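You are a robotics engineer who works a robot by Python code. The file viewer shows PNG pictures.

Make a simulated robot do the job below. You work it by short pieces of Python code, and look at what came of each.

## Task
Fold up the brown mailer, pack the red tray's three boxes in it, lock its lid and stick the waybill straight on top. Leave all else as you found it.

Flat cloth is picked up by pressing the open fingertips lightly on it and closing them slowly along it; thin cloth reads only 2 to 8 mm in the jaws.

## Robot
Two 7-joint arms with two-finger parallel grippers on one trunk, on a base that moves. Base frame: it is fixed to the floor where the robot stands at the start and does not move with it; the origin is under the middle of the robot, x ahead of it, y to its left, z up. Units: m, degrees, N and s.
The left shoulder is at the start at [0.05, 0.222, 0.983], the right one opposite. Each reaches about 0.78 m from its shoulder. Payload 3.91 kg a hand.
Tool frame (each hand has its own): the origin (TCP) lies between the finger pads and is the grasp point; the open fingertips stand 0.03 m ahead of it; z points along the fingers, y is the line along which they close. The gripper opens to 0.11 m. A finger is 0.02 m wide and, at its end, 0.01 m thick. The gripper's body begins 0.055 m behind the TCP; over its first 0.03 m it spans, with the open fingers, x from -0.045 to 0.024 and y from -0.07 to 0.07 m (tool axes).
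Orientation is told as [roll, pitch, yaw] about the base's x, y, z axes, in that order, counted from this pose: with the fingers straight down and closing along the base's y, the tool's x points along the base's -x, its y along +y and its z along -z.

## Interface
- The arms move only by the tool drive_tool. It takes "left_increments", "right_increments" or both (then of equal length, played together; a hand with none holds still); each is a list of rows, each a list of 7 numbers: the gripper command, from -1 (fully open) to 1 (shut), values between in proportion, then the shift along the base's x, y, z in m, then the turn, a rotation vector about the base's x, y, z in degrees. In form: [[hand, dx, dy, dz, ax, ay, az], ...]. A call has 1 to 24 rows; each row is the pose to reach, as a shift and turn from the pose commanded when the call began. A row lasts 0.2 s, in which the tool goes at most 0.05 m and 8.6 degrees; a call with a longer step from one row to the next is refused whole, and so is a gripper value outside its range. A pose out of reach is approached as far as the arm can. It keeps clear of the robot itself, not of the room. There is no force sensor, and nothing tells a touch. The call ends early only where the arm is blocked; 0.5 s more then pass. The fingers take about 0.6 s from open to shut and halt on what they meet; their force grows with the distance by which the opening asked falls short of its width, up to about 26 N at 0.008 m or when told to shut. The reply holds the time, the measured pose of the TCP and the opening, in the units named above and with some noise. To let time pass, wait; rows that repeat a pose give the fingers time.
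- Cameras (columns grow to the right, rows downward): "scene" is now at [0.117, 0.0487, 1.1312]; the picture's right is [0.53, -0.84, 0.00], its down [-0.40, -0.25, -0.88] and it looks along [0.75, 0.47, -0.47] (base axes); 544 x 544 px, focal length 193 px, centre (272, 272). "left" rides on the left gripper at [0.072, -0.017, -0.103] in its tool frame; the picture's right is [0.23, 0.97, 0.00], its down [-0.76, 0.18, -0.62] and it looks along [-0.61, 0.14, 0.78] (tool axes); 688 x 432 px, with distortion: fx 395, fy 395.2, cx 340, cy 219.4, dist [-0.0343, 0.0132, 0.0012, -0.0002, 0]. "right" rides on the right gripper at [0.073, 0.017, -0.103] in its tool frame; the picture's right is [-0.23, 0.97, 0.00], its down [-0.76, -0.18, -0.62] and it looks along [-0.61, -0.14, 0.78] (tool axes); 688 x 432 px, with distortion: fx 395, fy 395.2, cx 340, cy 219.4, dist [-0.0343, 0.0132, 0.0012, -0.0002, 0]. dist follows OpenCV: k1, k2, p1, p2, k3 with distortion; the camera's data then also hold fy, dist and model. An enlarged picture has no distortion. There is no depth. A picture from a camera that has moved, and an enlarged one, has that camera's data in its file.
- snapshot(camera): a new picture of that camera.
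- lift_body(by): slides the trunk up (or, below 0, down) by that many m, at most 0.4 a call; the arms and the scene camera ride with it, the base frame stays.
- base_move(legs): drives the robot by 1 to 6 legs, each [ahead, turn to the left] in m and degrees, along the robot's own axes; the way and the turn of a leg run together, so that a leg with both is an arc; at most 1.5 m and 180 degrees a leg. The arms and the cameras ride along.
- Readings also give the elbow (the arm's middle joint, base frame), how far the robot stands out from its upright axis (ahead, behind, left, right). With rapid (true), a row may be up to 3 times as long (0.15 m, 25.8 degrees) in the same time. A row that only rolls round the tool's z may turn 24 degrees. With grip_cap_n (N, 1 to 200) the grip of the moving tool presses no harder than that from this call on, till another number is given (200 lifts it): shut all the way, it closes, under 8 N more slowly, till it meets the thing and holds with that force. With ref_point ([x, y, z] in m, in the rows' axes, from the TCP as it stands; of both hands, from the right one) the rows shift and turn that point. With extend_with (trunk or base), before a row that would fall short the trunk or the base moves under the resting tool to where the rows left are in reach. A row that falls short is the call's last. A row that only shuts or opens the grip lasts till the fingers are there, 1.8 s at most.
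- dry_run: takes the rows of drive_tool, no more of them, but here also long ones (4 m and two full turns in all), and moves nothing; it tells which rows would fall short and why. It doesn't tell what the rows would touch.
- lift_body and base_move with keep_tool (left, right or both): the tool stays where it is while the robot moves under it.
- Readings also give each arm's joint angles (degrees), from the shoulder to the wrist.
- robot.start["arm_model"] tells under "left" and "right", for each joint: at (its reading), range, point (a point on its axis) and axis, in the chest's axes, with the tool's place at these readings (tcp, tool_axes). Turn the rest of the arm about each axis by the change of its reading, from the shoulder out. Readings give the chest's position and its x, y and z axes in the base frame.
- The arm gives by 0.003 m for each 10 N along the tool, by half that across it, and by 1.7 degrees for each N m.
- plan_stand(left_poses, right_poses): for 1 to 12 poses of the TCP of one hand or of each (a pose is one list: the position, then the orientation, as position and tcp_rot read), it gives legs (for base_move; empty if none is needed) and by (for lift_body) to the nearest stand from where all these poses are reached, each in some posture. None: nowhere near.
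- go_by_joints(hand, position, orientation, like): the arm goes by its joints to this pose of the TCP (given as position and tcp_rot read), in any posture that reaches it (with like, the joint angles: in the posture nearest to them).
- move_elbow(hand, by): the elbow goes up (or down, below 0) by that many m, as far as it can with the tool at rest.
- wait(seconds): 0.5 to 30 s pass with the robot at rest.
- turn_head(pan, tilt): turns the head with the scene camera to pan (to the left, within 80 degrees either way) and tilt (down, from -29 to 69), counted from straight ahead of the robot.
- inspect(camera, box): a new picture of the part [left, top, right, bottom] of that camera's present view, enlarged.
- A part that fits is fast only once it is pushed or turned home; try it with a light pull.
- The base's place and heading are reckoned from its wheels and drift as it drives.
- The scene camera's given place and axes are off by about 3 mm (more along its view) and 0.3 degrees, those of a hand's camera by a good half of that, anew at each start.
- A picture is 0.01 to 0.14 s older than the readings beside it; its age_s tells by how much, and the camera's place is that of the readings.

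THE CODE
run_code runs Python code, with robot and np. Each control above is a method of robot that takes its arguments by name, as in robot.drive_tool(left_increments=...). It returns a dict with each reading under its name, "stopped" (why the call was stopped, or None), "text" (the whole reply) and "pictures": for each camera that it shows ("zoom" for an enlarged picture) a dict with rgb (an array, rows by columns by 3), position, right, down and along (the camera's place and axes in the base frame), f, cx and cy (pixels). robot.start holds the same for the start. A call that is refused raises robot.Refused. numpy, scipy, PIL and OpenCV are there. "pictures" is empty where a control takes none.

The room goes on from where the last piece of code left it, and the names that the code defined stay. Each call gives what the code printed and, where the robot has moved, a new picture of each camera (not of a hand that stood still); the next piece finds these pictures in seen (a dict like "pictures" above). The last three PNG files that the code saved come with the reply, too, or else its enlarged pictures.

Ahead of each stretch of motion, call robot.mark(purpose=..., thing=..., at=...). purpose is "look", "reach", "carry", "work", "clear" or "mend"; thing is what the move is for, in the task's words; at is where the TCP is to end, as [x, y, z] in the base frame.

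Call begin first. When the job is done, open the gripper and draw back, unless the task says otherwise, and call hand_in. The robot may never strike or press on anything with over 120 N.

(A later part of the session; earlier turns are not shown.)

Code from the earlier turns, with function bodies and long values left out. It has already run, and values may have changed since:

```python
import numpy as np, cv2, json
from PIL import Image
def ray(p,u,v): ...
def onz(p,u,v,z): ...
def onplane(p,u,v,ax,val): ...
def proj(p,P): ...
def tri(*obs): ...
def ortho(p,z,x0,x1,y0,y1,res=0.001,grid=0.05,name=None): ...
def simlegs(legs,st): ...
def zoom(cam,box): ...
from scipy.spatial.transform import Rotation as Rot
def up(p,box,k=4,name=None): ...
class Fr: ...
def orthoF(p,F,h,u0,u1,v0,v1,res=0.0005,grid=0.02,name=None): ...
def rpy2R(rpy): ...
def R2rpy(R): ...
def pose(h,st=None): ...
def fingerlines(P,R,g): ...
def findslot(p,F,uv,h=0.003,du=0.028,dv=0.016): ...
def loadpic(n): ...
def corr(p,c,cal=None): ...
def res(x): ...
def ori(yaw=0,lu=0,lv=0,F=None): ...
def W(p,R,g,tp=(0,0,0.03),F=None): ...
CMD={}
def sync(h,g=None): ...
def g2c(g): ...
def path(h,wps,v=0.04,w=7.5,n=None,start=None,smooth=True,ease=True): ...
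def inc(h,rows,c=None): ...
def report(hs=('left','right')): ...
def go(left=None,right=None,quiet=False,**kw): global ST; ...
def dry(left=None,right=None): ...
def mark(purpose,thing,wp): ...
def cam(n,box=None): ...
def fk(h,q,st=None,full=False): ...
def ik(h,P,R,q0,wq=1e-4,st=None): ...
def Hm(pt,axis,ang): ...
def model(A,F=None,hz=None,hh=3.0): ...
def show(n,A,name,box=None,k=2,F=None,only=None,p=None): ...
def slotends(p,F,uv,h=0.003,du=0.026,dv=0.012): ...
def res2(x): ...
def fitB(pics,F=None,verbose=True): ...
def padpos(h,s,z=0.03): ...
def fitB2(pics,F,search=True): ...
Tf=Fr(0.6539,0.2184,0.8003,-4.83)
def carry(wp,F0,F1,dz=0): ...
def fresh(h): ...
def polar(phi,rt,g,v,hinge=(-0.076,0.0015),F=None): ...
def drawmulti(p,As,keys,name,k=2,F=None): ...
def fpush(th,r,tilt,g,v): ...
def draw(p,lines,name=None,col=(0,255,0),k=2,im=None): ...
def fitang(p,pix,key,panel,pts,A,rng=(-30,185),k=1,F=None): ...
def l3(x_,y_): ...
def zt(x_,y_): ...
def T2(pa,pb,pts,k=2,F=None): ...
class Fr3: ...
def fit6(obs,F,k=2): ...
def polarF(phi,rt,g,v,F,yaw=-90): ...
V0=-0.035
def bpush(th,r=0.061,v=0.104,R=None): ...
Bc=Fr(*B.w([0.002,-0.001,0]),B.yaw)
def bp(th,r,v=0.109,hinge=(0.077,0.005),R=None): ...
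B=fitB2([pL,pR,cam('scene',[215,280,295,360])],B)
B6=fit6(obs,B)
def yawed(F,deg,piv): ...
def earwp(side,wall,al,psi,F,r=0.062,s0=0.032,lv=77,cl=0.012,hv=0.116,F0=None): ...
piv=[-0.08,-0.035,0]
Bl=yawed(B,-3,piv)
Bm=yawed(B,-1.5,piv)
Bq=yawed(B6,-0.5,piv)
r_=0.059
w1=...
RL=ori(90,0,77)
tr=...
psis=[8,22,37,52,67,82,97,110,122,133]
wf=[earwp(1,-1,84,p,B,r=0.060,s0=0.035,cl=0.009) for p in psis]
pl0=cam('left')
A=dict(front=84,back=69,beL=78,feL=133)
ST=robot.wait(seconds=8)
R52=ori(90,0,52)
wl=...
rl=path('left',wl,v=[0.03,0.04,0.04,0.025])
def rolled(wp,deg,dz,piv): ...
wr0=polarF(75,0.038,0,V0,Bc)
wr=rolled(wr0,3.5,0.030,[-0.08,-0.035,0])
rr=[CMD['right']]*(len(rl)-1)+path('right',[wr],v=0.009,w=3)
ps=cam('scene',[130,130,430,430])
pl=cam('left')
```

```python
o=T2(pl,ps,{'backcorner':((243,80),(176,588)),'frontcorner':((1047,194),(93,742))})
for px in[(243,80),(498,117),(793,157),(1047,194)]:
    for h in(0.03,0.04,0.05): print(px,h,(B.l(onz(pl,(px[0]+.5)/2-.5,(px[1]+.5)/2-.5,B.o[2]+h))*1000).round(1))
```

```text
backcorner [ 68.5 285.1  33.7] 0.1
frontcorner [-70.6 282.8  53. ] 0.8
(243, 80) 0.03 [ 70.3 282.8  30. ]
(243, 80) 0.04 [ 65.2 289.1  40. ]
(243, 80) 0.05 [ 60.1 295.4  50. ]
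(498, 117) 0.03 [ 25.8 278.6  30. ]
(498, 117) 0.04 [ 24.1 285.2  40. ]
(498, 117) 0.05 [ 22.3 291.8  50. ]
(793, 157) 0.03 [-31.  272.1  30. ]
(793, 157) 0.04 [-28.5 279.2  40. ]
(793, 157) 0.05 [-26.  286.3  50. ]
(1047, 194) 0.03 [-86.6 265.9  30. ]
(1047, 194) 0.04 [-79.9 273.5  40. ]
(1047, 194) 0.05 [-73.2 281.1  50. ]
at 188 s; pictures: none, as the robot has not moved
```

```python
def flapwp(side,th,r,u,lv,F,H=(0.122,0.0015)):
    t=np.radians(th);l=np.radians(lv)
    c=np.array(H)+r*np.array([np.cos(t),np.sin(t)])+0.0015*np.array([np.sin(t),-np.cos(t)])
    c=c+0.010*np.array([np.cos(l),-np.sin(l)])
    return W([u,side*c[0],c[1]],ori(side*90,0,side*lv,F),0,F=F)
r1=path('left',[W([-0.018,0.287,0.019],R52,0),W([-0.018,0.266,0.016],R52,0)],v=0.014)
r2=path('left',[flapwp(1,t,0.140,-0.018,52,B) for t in(14,20,27)],n=4,start=r1[-1])
r3=path('left',[flapwp(1,t,r_,-0.018,52,B) for t,r_ in((38,.14),(50,.139),(62,.138),(75,.136),(88,.134))],v=0.02,start=r2[-1])
wr1=(wr0[0]+[0,0,-0.0015],wr0[1],0)
rr=[CMD['right']]*len(r1)+path('right',[wr1],n=4)
dry(left=r1+r2+r3,right=rr)
mark('work','left side wall of the mailer',r3[-1])
go(left=r1+r2+r3,right=rr)
A=dict(front=75,back=69,beL=85,feL=85,outL=75,topL=12,inL=12)
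ps=show('scene',A,'o1.png',box=[130,130,430,430]);pl=show('left',A,'o2.png')
```

```text
every row is in reach
left tip(box mm) [-17.1 134.1 129.4] err(box mm) [ 0.9 -0.3  1.9] rot err [-0.   0.1  0.1] gap 0.0 q [56.4, 63.9, -66.2, 114.7, -64.7, 54.2, -56.2]
right tip(box mm) [-85.1 -35.3  37.4] err(box mm) [0.5 0.7 0.7] rot err [-0.3 -0.1  0. ] gap 0.0023 q [99.7, 19.1, -121.0, 130.6, -116.4, 69.7, 28.0]
at 192 s; pictures: scene, right, left, o1.png, o2.png
```

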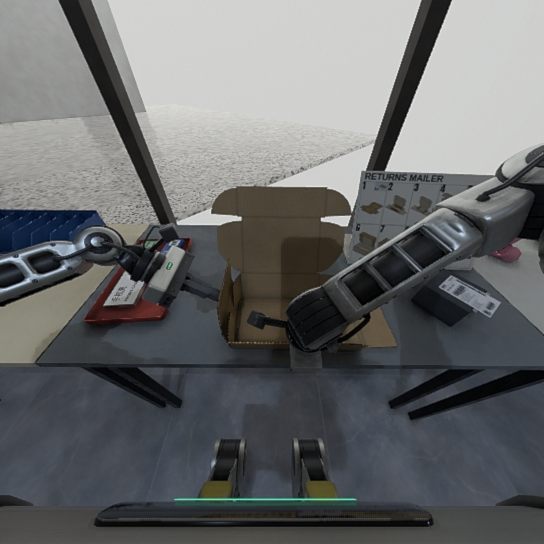

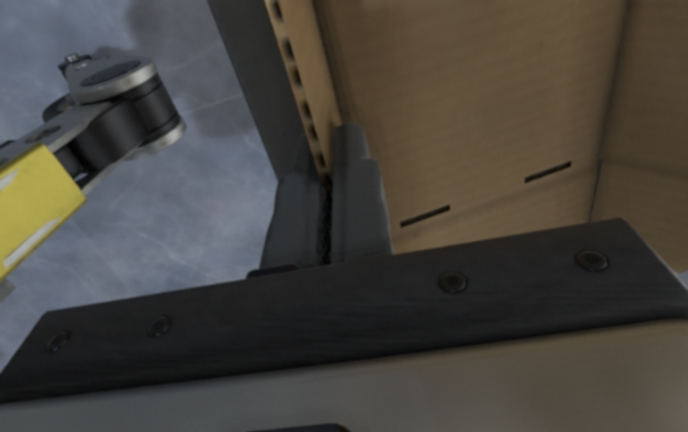

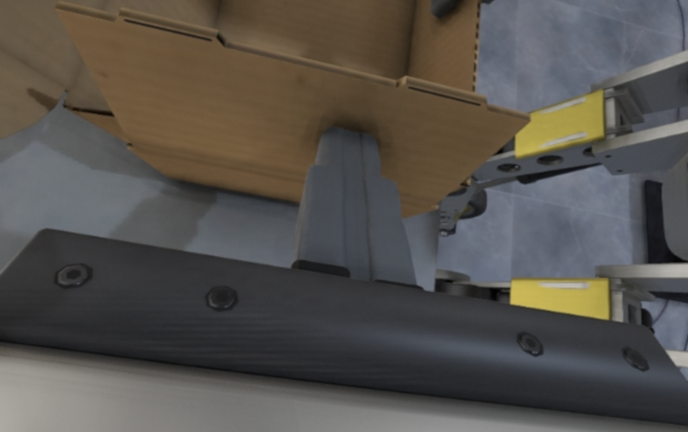

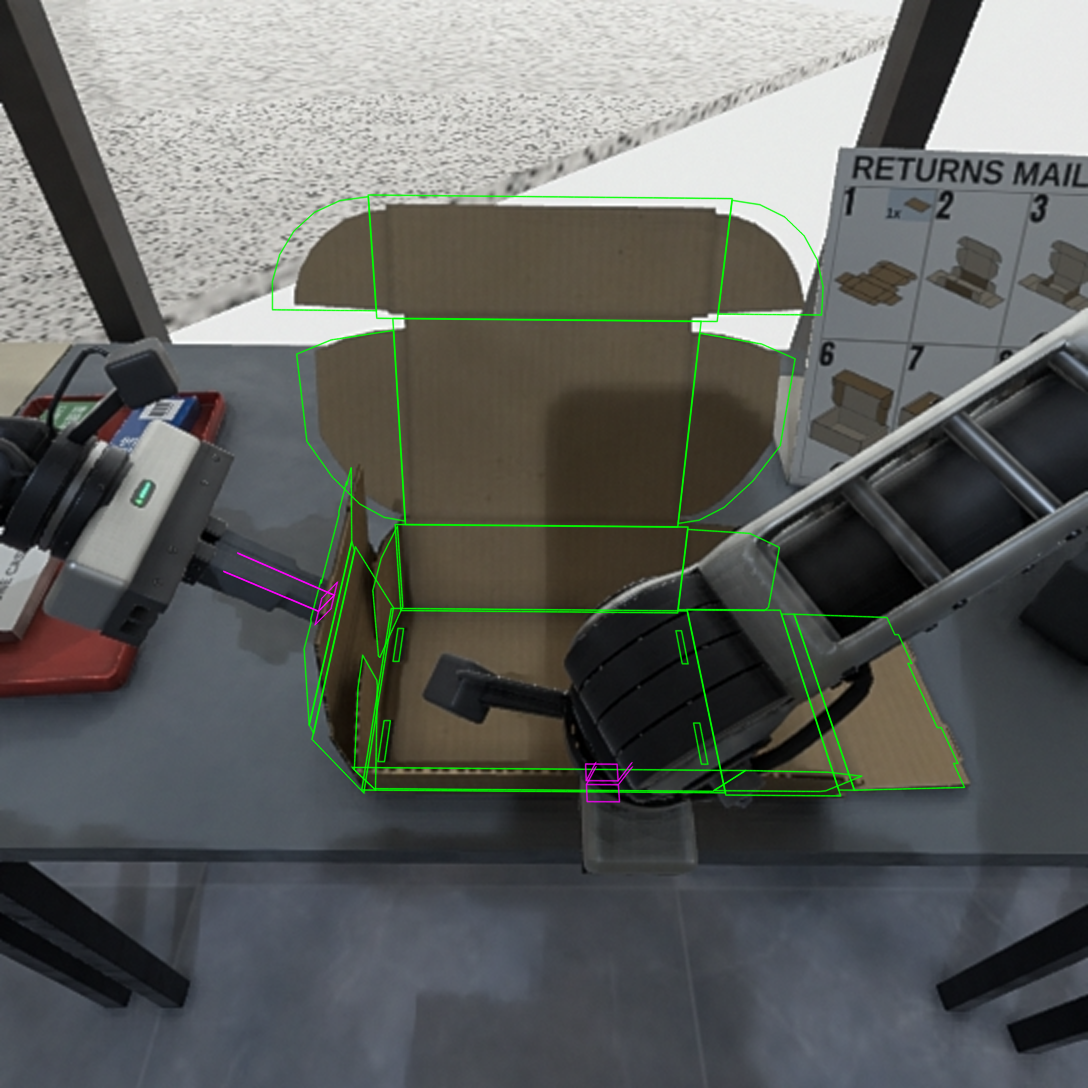

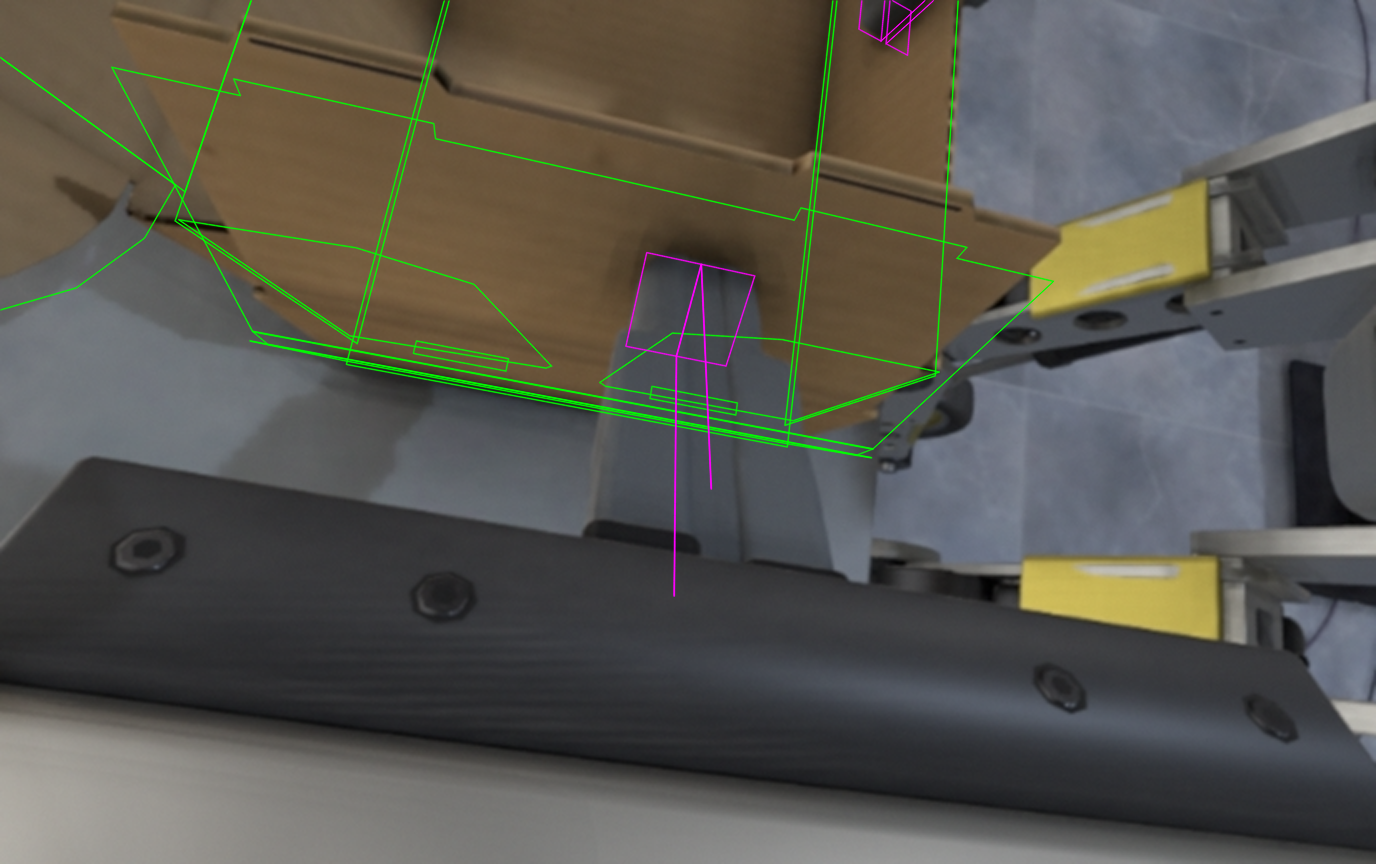

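```python
pr=cam('right')
Bn=fitB2([pr,ps],B)
print((B.l(Bn.o)*1000).round(1),Bn.yaw-B.yaw)
print('flap corners',fitang(ps,(386,205),'back','flap',[(387,117)],{},k=2),fitang(ps,(716,209),'back','flap',[(387,-117)],{},k=2))
print('lid corners',fitang(ps,(405,330),'back','lid',[(302,106)],{},k=2))
print('wall top',fitang(pl,(131,212),'back','back',[(152,116)],{},k=2))
show('right',dict(front=75,back=62),'o2.png',p=pr)
p=cam('scene',[205,245,275,355]);Image.fromarray(cv2.resize(p['rgb'],None,fx=2,fy=2,interpolation=cv2.INTER_CUBIC)).save('o1.png')
```

```text
shift [ 0.5 -2.7] -1.76 5
[ -56.1 -111.2] [0.3 2.5]
[ -24.7 -111.2] [0. 2.]
[  24.7 -111.2] [-0.2  0.4]
[  56.1 -111.2] [-0.3 -0.2]
shift [2.7 1.2] -1.43 4
[-1.7 -1.5  0. ] -0.18981325136674698
flap corners [(57.0, 0.4)] [(61.0, 4.3)]
lid corners [(53.0, 2.3)]
wall top [(59.0, 5.0)]
at 192 s; pictures: o2.png, o1.png
```

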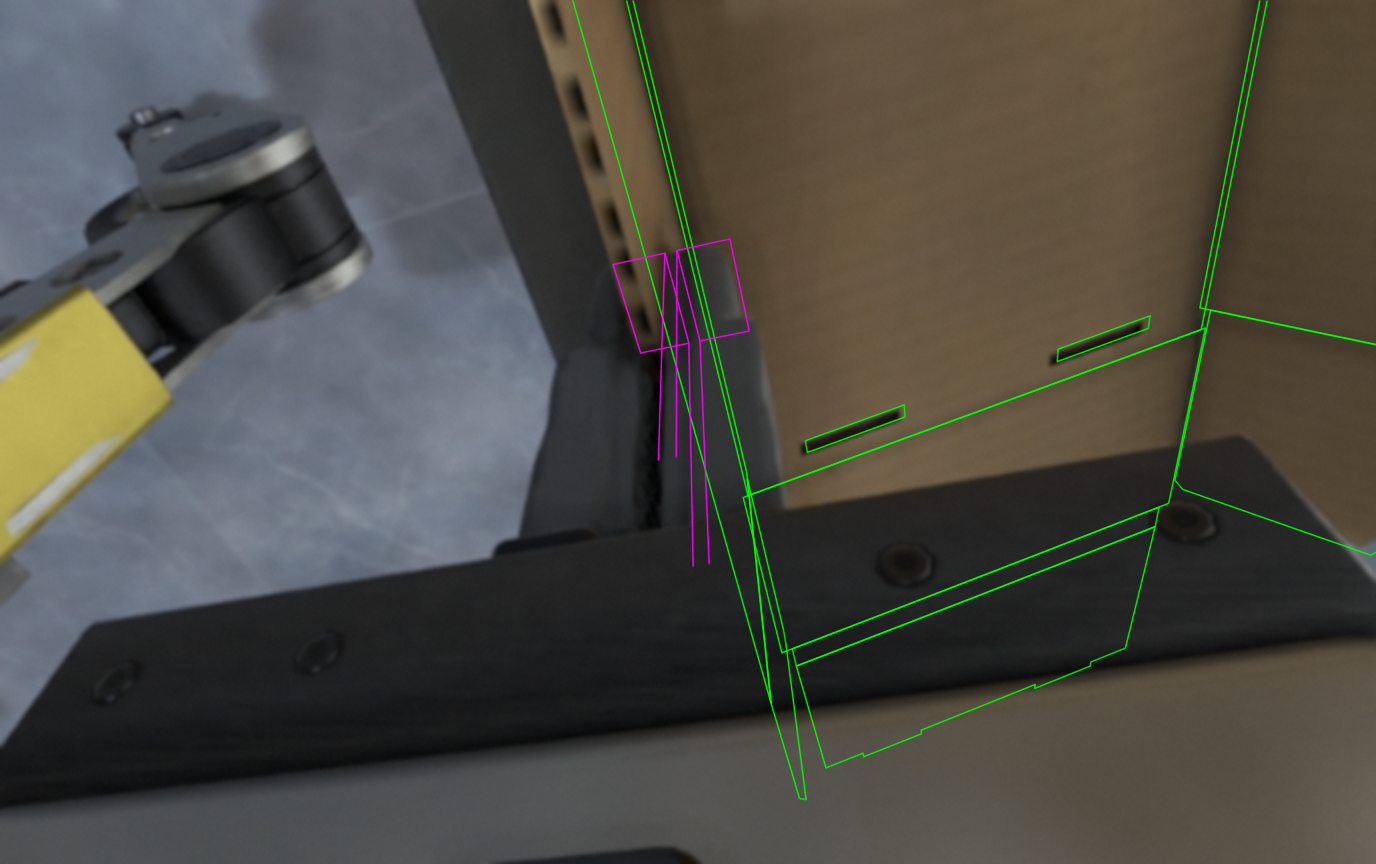

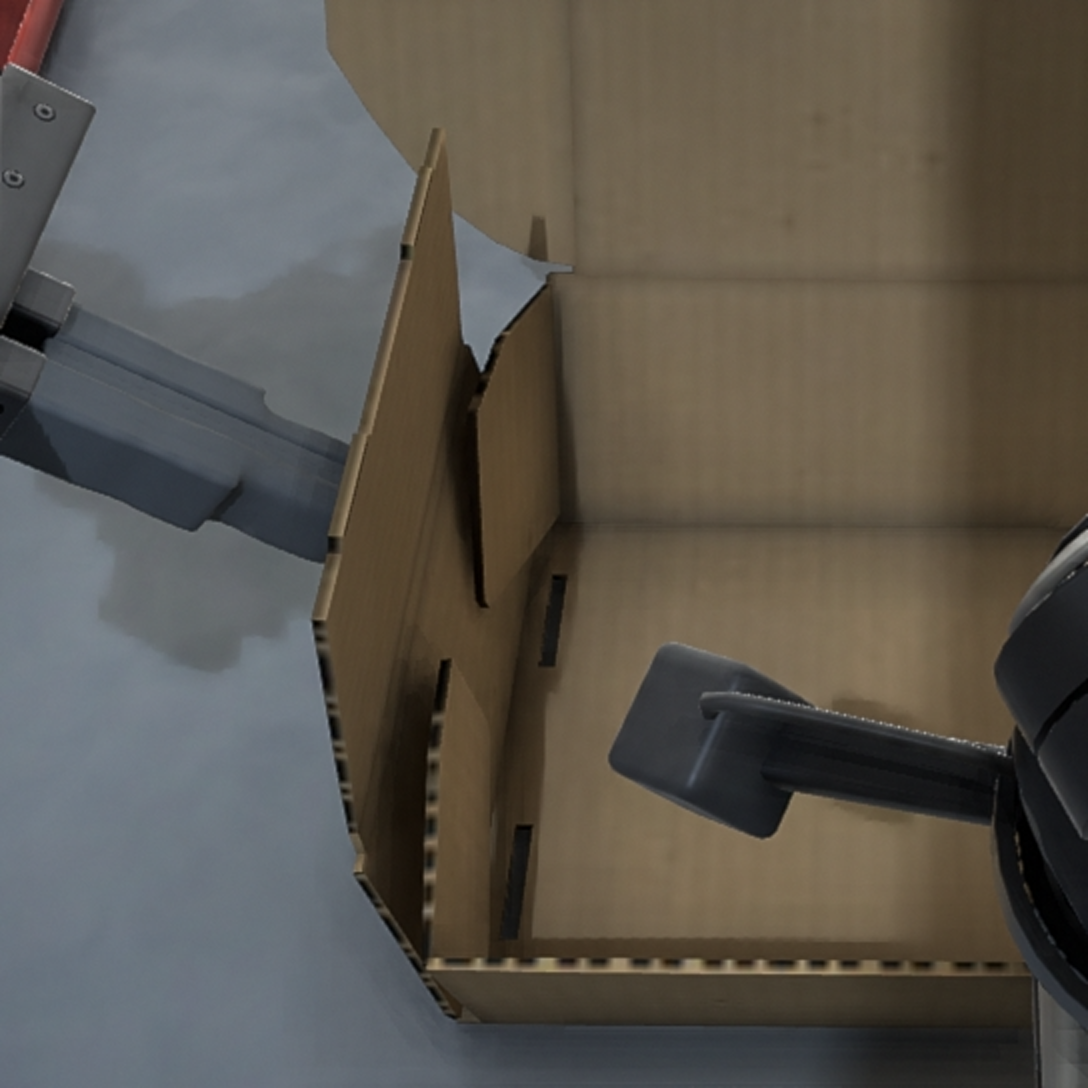

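```python
pz=p
a1=fitang(pz,(360,873),'outL','outL',[(-77.5,199)],{},k=2);print(a1)
for t in(4,8,12):
    print(t,fitang(pz,(322,620),'inL','inL',[(-71,285)],dict(outL=a1[0][0],topL=t),k=2))
print(fitang(pz,(484,606),'back','beL',[(80,187)],dict(beL=84),k=2),fitang(pz,(484,606),'beL','beL',[(80,187)],dict(back=60),k=2),fitang(pz,(446,661),'feL','feL',[(-137,188)],dict(front=75),k=2))
show('scene',dict(front=75,back=60,beL=84,feL=84,outL=a1[0][0],topL=8,inL=8),'o1.png',p=pz);
```

```text
[(84.5, 0.2)]
4 [(6.5, 0.4)]
8 [(2.0, 0.4)]
12 [(-2.5, 0.3)]
[(58.0, 0.9)] [(84.5, 2.4)] [(85.5, 3.3)]
at 192 s; pictures: o1.png
```

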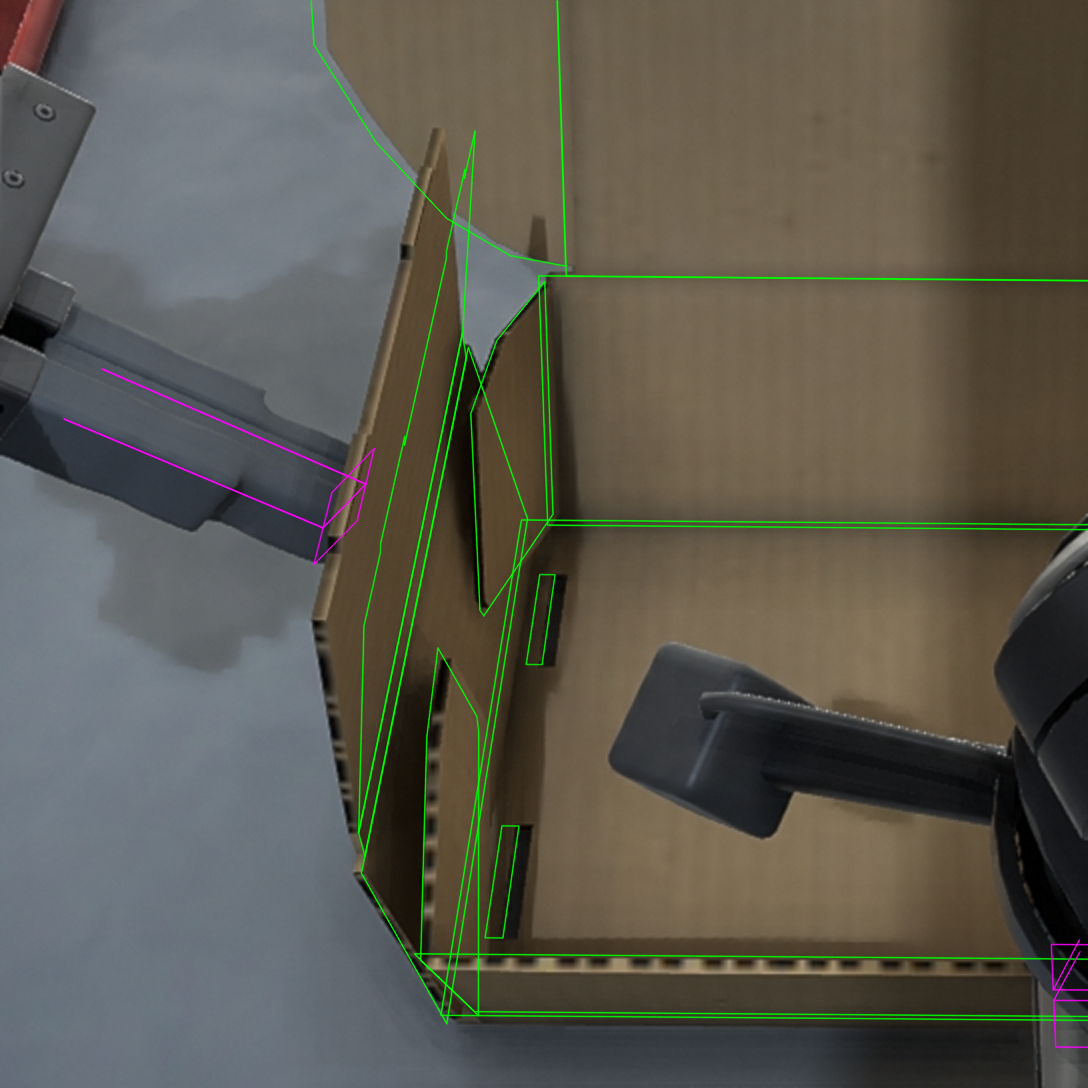

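```python
B=Fr(*B.w([-0.001,-0.002,0]),B.yaw-0.1)
pp=cam('scene',[400,245,520,345]);Image.fromarray(up(pp,(0,0,pp['rgb'].shape[1],pp['rgb'].shape[0]),2)).save('o1.png');print(pp['rgb'].shape)
```

```text
(544, 544, 3)
at 192 s; pictures: o1.png
```

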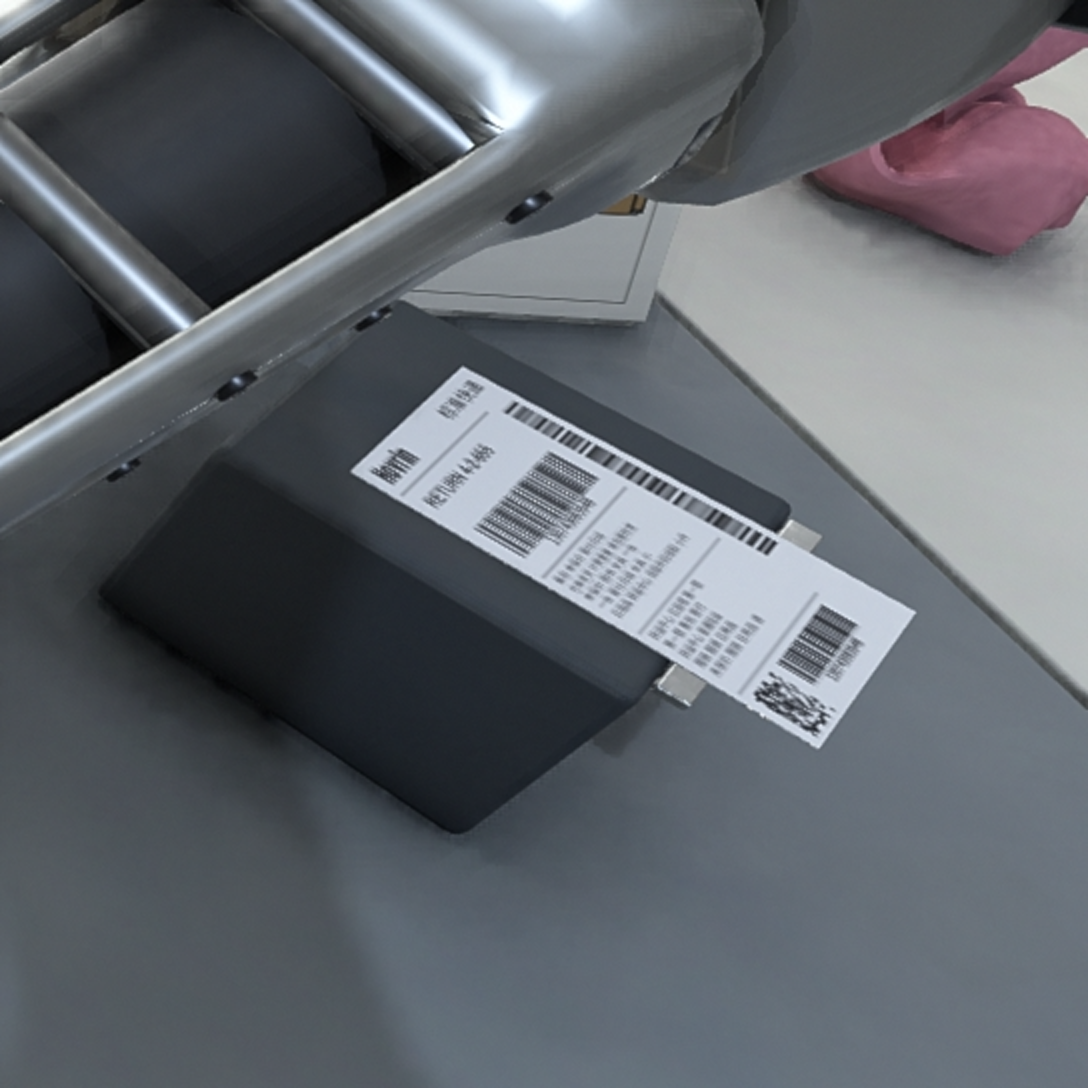

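```python
def px2(p,px,h,F=None):
    F=F or B;return F.l(onz(p,(px[0]+.5)/2-.5,(px[1]+.5)/2-.5,Tf.o[2]+h))*1000
for n,px in dict(b1=(98,595),b2=(456,836)).items(): print(n,px2(pp,px,0).round(0))
for h in (0.07,0.075,0.08,0.085,0.09):
    print(h,[px2(pp,px,h)[:2].round(0).tolist() for px in[(212,455),(630,705),(792,500),(397,299)]])
    L=np.array([px2(pp,px,h)[:2] for px in[(350,471),(463,366),(916,611),(818,749)]]);print('   label',L.round(0).tolist(),np.linalg.norm(L-np.roll(L,1,0),axis=1).round(1))
```

```text
b1 [  74. -394.    0.]
b2 [ -13. -456.    0.]
0.07 [[74.0, -392.0], [-13.0, -456.0], [59.0, -555.0], [143.0, -491.0]]
   label [[68.0, -430.0], [113.0, -493.0], [19.0, -558.0], [-26.0, -495.0]] [114.8  77.  114.7  77.2]
0.075 [[70.0, -387.0], [-17.0, -450.0], [54.0, -548.0], [138.0, -484.0]]
   label [[64.0, -424.0], [108.0, -486.0], [15.0, -551.0], [-29.0, -489.0]] [113.4  76.  113.3  76.3]
0.08 [[65.0, -381.0], [-20.0, -444.0], [50.0, -540.0], [133.0, -478.0]]
   label [[59.0, -419.0], [103.0, -480.0], [11.0, -544.0], [-33.0, -482.0]] [111.9  75.  111.8  75.3]
0.085 [[61.0, -376.0], [-23.0, -437.0], [46.0, -533.0], [127.0, -472.0]]
   label [[55.0, -413.0], [98.0, -473.0], [7.0, -536.0], [-36.0, -476.0]] [110.5  74.  110.4  74.3]
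0.09 [[56.0, -371.0], [-27.0, -431.0], [42.0, -526.0], [122.0, -465.0]]
   label [[51.0, -407.0], [93.0, -467.0], [4.0, -529.0], [-39.0, -469.0]] [109.   73.1 108.9  73.3]
at 192 s; pictures: none, as the robot has not moved
```

```python
VL=0.045
wa=[flapwp(1,98,0.133,-0.018,52,B)]
ra=path('left',wa,v=0.012)
wb_=[flapwp(1,80,0.138,-0.018,52,B),flapwp(1,62,0.146,-0.022,50,B),W([-0.04,0.205,0.165],ori(90,-2,40),0.0),W([-0.095,0.14,0.185],ori(90,-8,18),0.02),W([-0.103,VL+0.01,0.125],ori(90,-13,2),0.034),polarF(77,0.085,0.034,VL,B,yaw=90)]
rb=path('left',wb_,v=[0.03,0.03,0.035,0.045,0.045,0.03],start=ra[-1])
o_=(CMD['right'][0],CMD['right'][1],0.022)
wr=[polarF(75,0.065,0.026,V0,Bc),polarF(75,0.10,0.026,V0-0.015,Bc),W([-0.114,-0.11,0.095],ori(-90,-8,-25),0.01),W([-0.112,-0.165,0.06],ori(-90,0,-55),0),W([-0.108,-0.178,0.042],ori(-90,0,-66),0)]
rr=[CMD['right']]*4+[o_]+path('right',wr,v=[0.025,0.04,0.045,0.04,0.03],start=o_)
print(len(rb),len(rr));dry(left=ra+rb,right=[CMD['right']]*len(ra)+rr)
def armpts(h,wp,q0=None):
    q,e,a=ik(h,wp[0],wp[1],q0 if q0 is not None else ST[h+'_joint angles']);P,R,pts=fk(h,q,full=True)
    return q.round(0),round(e,4),[(B.l(pts[i])*1000).round(0).tolist() for i in(3,5)]
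print(armpts('right',wr[-1]))
for i in range(0,len(rb)):
    a=rb[i];b=rr[min(i,len(rr)-1)]
    ca=a[0]+a[1]@[0.08,-0.017,-0.103];cb=b[0]+b[1]@[0.08,0.017,-0.103]
    print(i,(B.l(a[0]+a[1]@[0,0,.03])*1000).round(0),(B.l(ca)*1000).round(0),(B.l(cb)*1000).round(0),round(np.linalg.norm(ca-cb)*1000))
```

```text
12 17
right hand would fall short: row 12, 13, 14, 15, 16 (row 12: joint 4 at its end (1 is at the shoulder); short by 0.01 m and 3.0 degrees; another posture of the arm reaches the last pose; with extend_with the robot looks for a place from which the rows are in reach)
(array([  67.,   83., -111.,  109.,  -20.,   48., -122.]), np.float64(0.0), [[-298.0, -489.0, 318.0], [-108.0, -379.0, 132.0]])
0 [-17. 139. 129.] [ -0. 195. 274.] [-103.   46.  170.] 209
1 [-19. 170. 128.] [ -2. 224. 273.] [-103.   46.  170.] 229
2 [-22. 197. 122.] [ -5. 248. 269.] [-103.   46.  170.] 246
3 [-30. 203. 146.] [-17. 238. 298.] [-103.   46.  170.] 247
4 [-46. 204. 169.] [-36. 221. 324.] [-103.   46.  170.] 243
5 [-65. 189. 178.] [-61. 188. 334.] [-108.   46.  191.] 207
6 [-84. 163. 184.] [-85. 144. 339.] [-117.   35.  227.] 159
7 [-96. 136. 185.] [-101.   99.  336.] [-121.    8.  237.] 136
8 [-101.   99.  167.] [-110.   46.  314.] [-123.  -26.  244.] 101
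9 [-103.   64.  138.] [-116.   -5.  278.] [-122.  -61.  248.] 64
10 [-102.   50.  112.] [-115.  -27.  247.] [-118.  -95.  250.] 67
11 [-95.  45.  84.] [-108.  -35.  218.] [-113. -127.  247.] 96
at 192 s; pictures: scene
```

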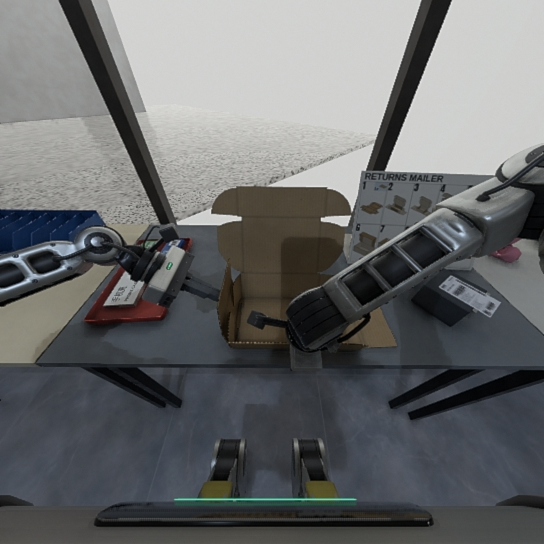

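```python
wr=[polarF(75,0.06,0.03,V0,Bc),W([-0.094,-0.05,0.092],ori(-90,-5,-4),0.03),W([-0.106,-0.11,0.098],ori(-90,0,-27),0.012),W([-0.11,-0.165,0.066],ori(-90,0,-55),0),W([-0.108,-0.178,0.042],ori(-90,0,-66),0)]
o_=(CMD['right'][0],CMD['right'][1],0.024)
rr=[CMD['right']]*4+[o_]+path('right',wr,v=[0.025,0.04,0.045,0.04,0.03],start=o_)
rb=path('left',wb_,v=[0.03,0.03,0.028,0.03,0.035,0.025],start=ra[-1],w=5.5)
print(len(rb),len(rr));dry(left=ra+rb,right=[CMD['right']]*len(ra)+rr)
def camdist(rl,rr):
    out=[]
    for i in range(max(len(rl),len(rr))):
        a=rl[min(i,len(rl)-1)];b=rr[min(i,len(rr)-1)]
        out.append(round(np.linalg.norm(a[0]+a[1]@[0.08,-0.017,-0.103]-b[0]-b[1]@[0.08,0.017,-0.103])*1000))
    return out
print(camdist(rb,rr))
```

```text
14 16
every row is in reach
[210, 231, 246, 247, 246, 219, 186, 172, 169, 161, 142, 137, 154, 179, 209, 238]
at 192 s; pictures: scene
```

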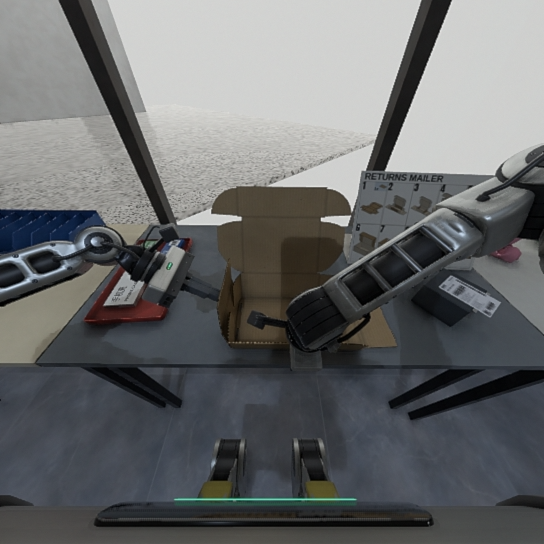

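```python
def com(A):
    M=model(A,B);tot=0;c=np.zeros(3)
    for k,P in M.items():
        if k.startswith('slot'): continue
        P=B.l(P)[:-1]
        for i in range(1,len(P)-1):
            n=np.cross(P[i]-P[0],P[i+1]-P[0]);n0=np.cross(P[1]-P[0],P[-1]-P[0])
            a=np.linalg.norm(n)/2
            if i==1: N=sum(np.cross(P[j]-P[0],P[j+1]-P[0]) for j in range(1,len(P)-1));N/=np.linalg.norm(N)
            a=n@N/2;tot+=a;c+=a*(P[0]+P[i]+P[i+1])/3
    return (c/tot*1000).round(1),round(tot,4)
for b in(70,60,55,50,45): print(b,com(dict(front=77,back=b,beL=85,feL=85,outL=50)))
```

```text
70 (array([49.9, -5. , 83.1]), np.float64(0.2168))
60 (array([61.6, -5. , 77.9]), np.float64(0.2168))
55 (array([67. , -5. , 74.6]), np.float64(0.2168))
50 (array([72.2, -5. , 70.8]), np.float64(0.2168))
45 (array([76.9, -5. , 66.6]), np.float64(0.2168))
at 192 s; pictures: none, as the robot has not moved
```

```python
mark('work','left side wall of the mailer',ra[-1])
go(left=ra);ST=robot.wait(seconds=4)
pz=cam('scene',[205,245,275,355]);ps=cam('scene',[130,130,430,430])
show('scene',dict(front=75,back=58,beL=86,feL=86,outL=89,topL=8,inL=8),'o1.png',p=pz);show('scene',dict(front=75,back=58,beL=86,feL=86,outL=89,topL=8,inL=8),'o2.png',p=ps);
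```

```text
left tip(box mm) [-16.5 110.6 126.4] err(box mm) [ 1.5 -0.6  0.9] rot err [0.1 0.2 0.3] gap 0.0 q [59.3, 60.6, -69.8, 115.4, -67.9, 51.6, -51.6]
right tip(box mm) [-84.  -33.5  37.4] err(box mm) [0.5 0.6 0.7] rot err [-0.2 -0.1  0. ] gap 0.0023 q [99.9, 19.2, -120.8, 130.8, -116.1, 69.7, 28.0]
at 197 s; pictures: scene, left, o1.png, o2.png
```

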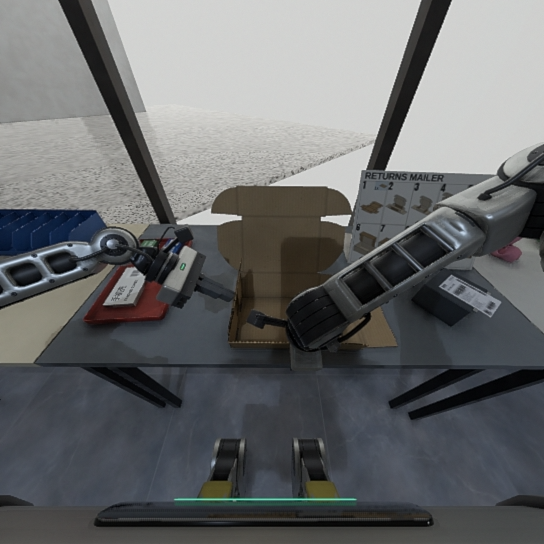

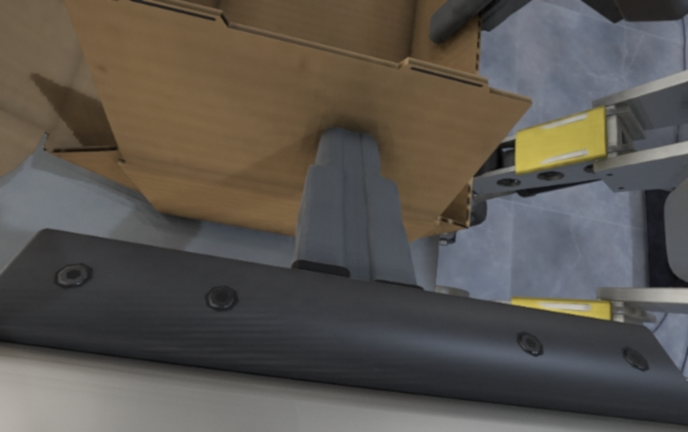

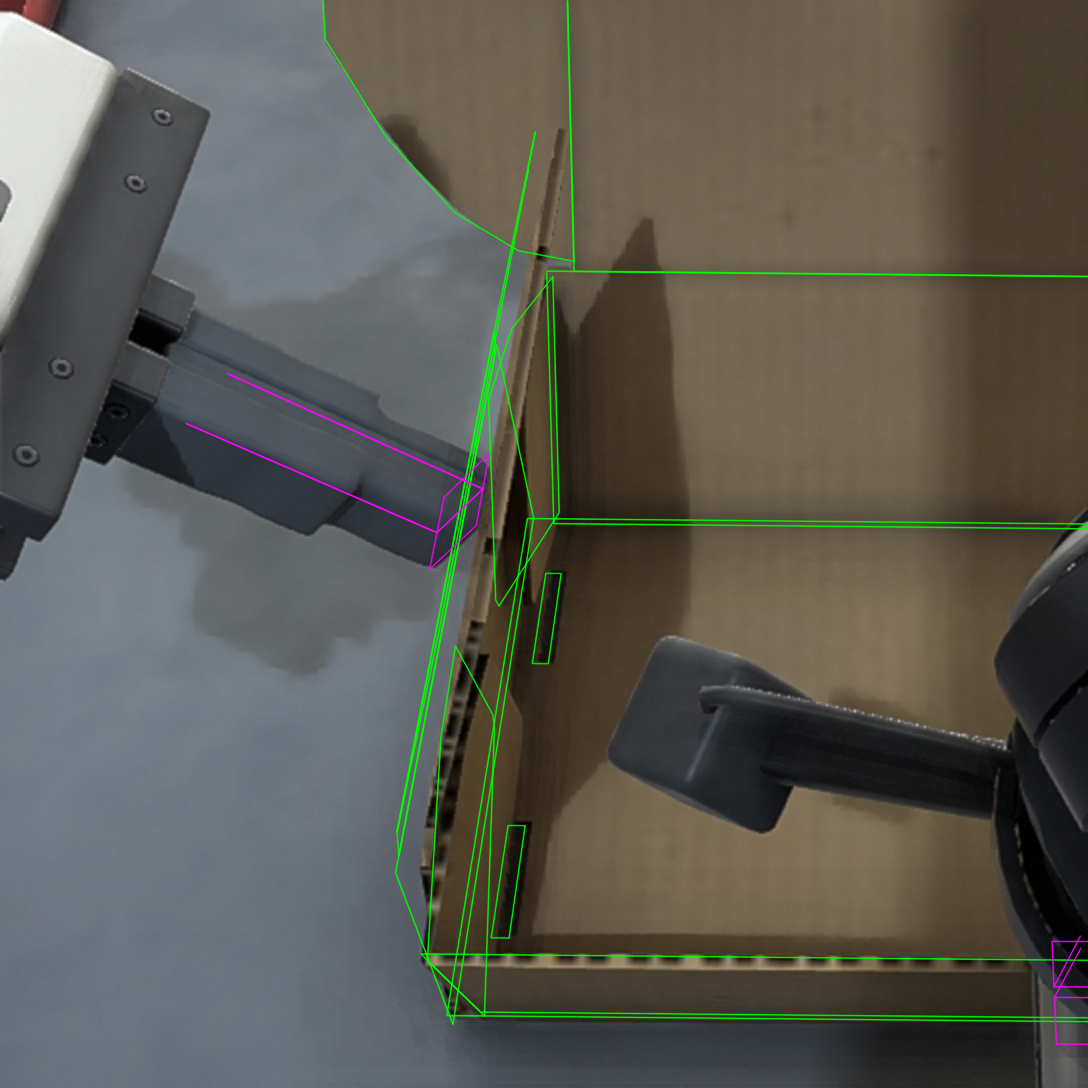

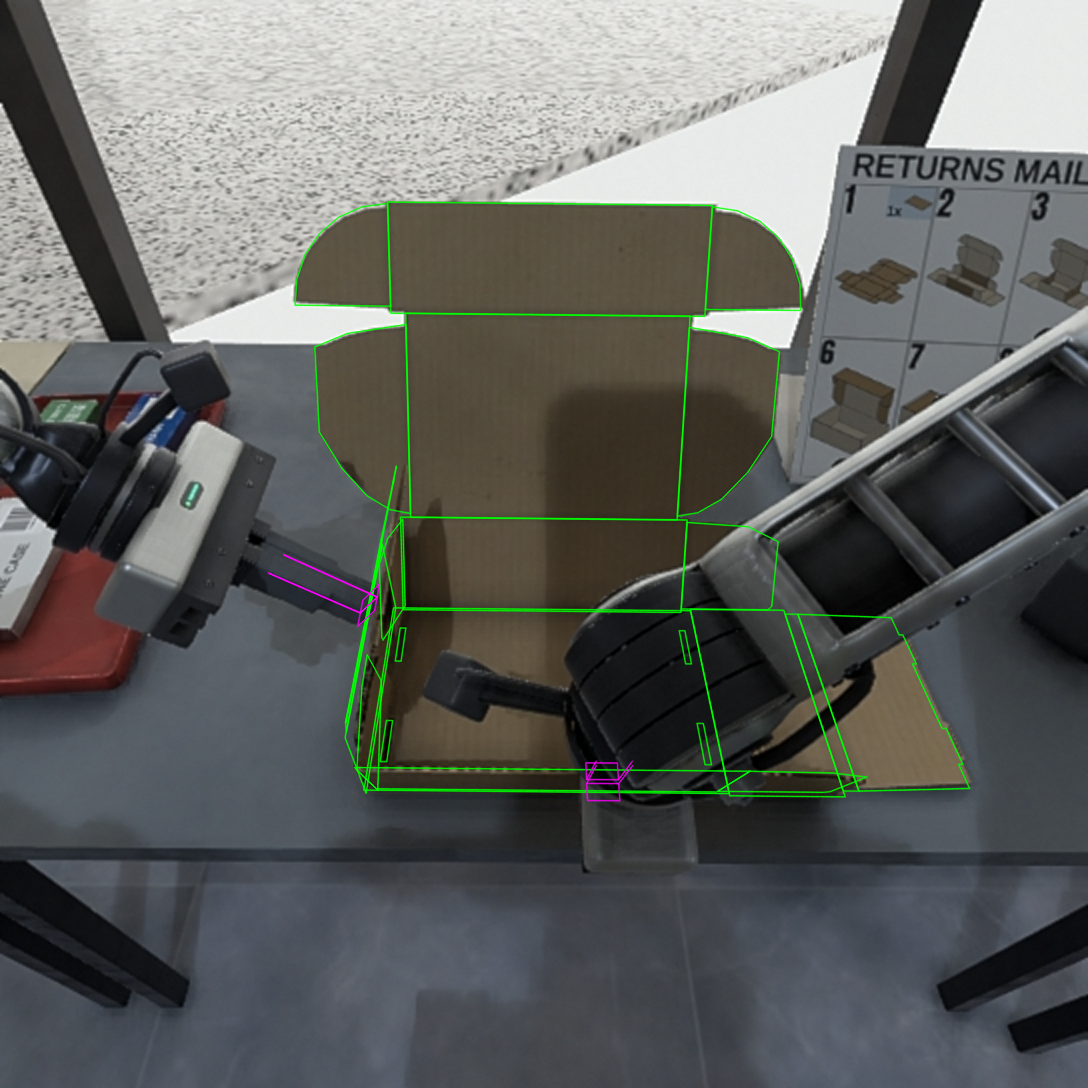

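```python
mark('reach','front wall (left hand) and right front ear (right hand) of the mailer',rb[-1])
go(left=rb,right=rr)
A=dict(front=75,back=58,beL=86,feL=86,outL=55,topL=2,inL=2)
ps=show('scene',A,'o1.png',box=[130,130,430,430]);pl=show('left',A,'o2.png');pr=show('right',A,'o3.png')
```

```text
left tip(box mm) [-96.   44.3  85.1] err(box mm) [-0.9 -0.7  0.7] rot err [-0.1 -0.1  0. ] gap 0.0333 q [79.9, 18.2, -91.7, 128.3, -113.0, 96.4, 18.7]
right tip(box mm) [-107.  -175.9   41.9] err(box mm) [ 1.1  2.1 -0.1] rot err [0.  0.2 0.3] gap 0.0001 q [77.2, 82.1, -120.9, 110.0, -17.9, 48.0, -122.4]
at 201 s; pictures: scene, right, left, o1.png, o2.png, o3.png
```

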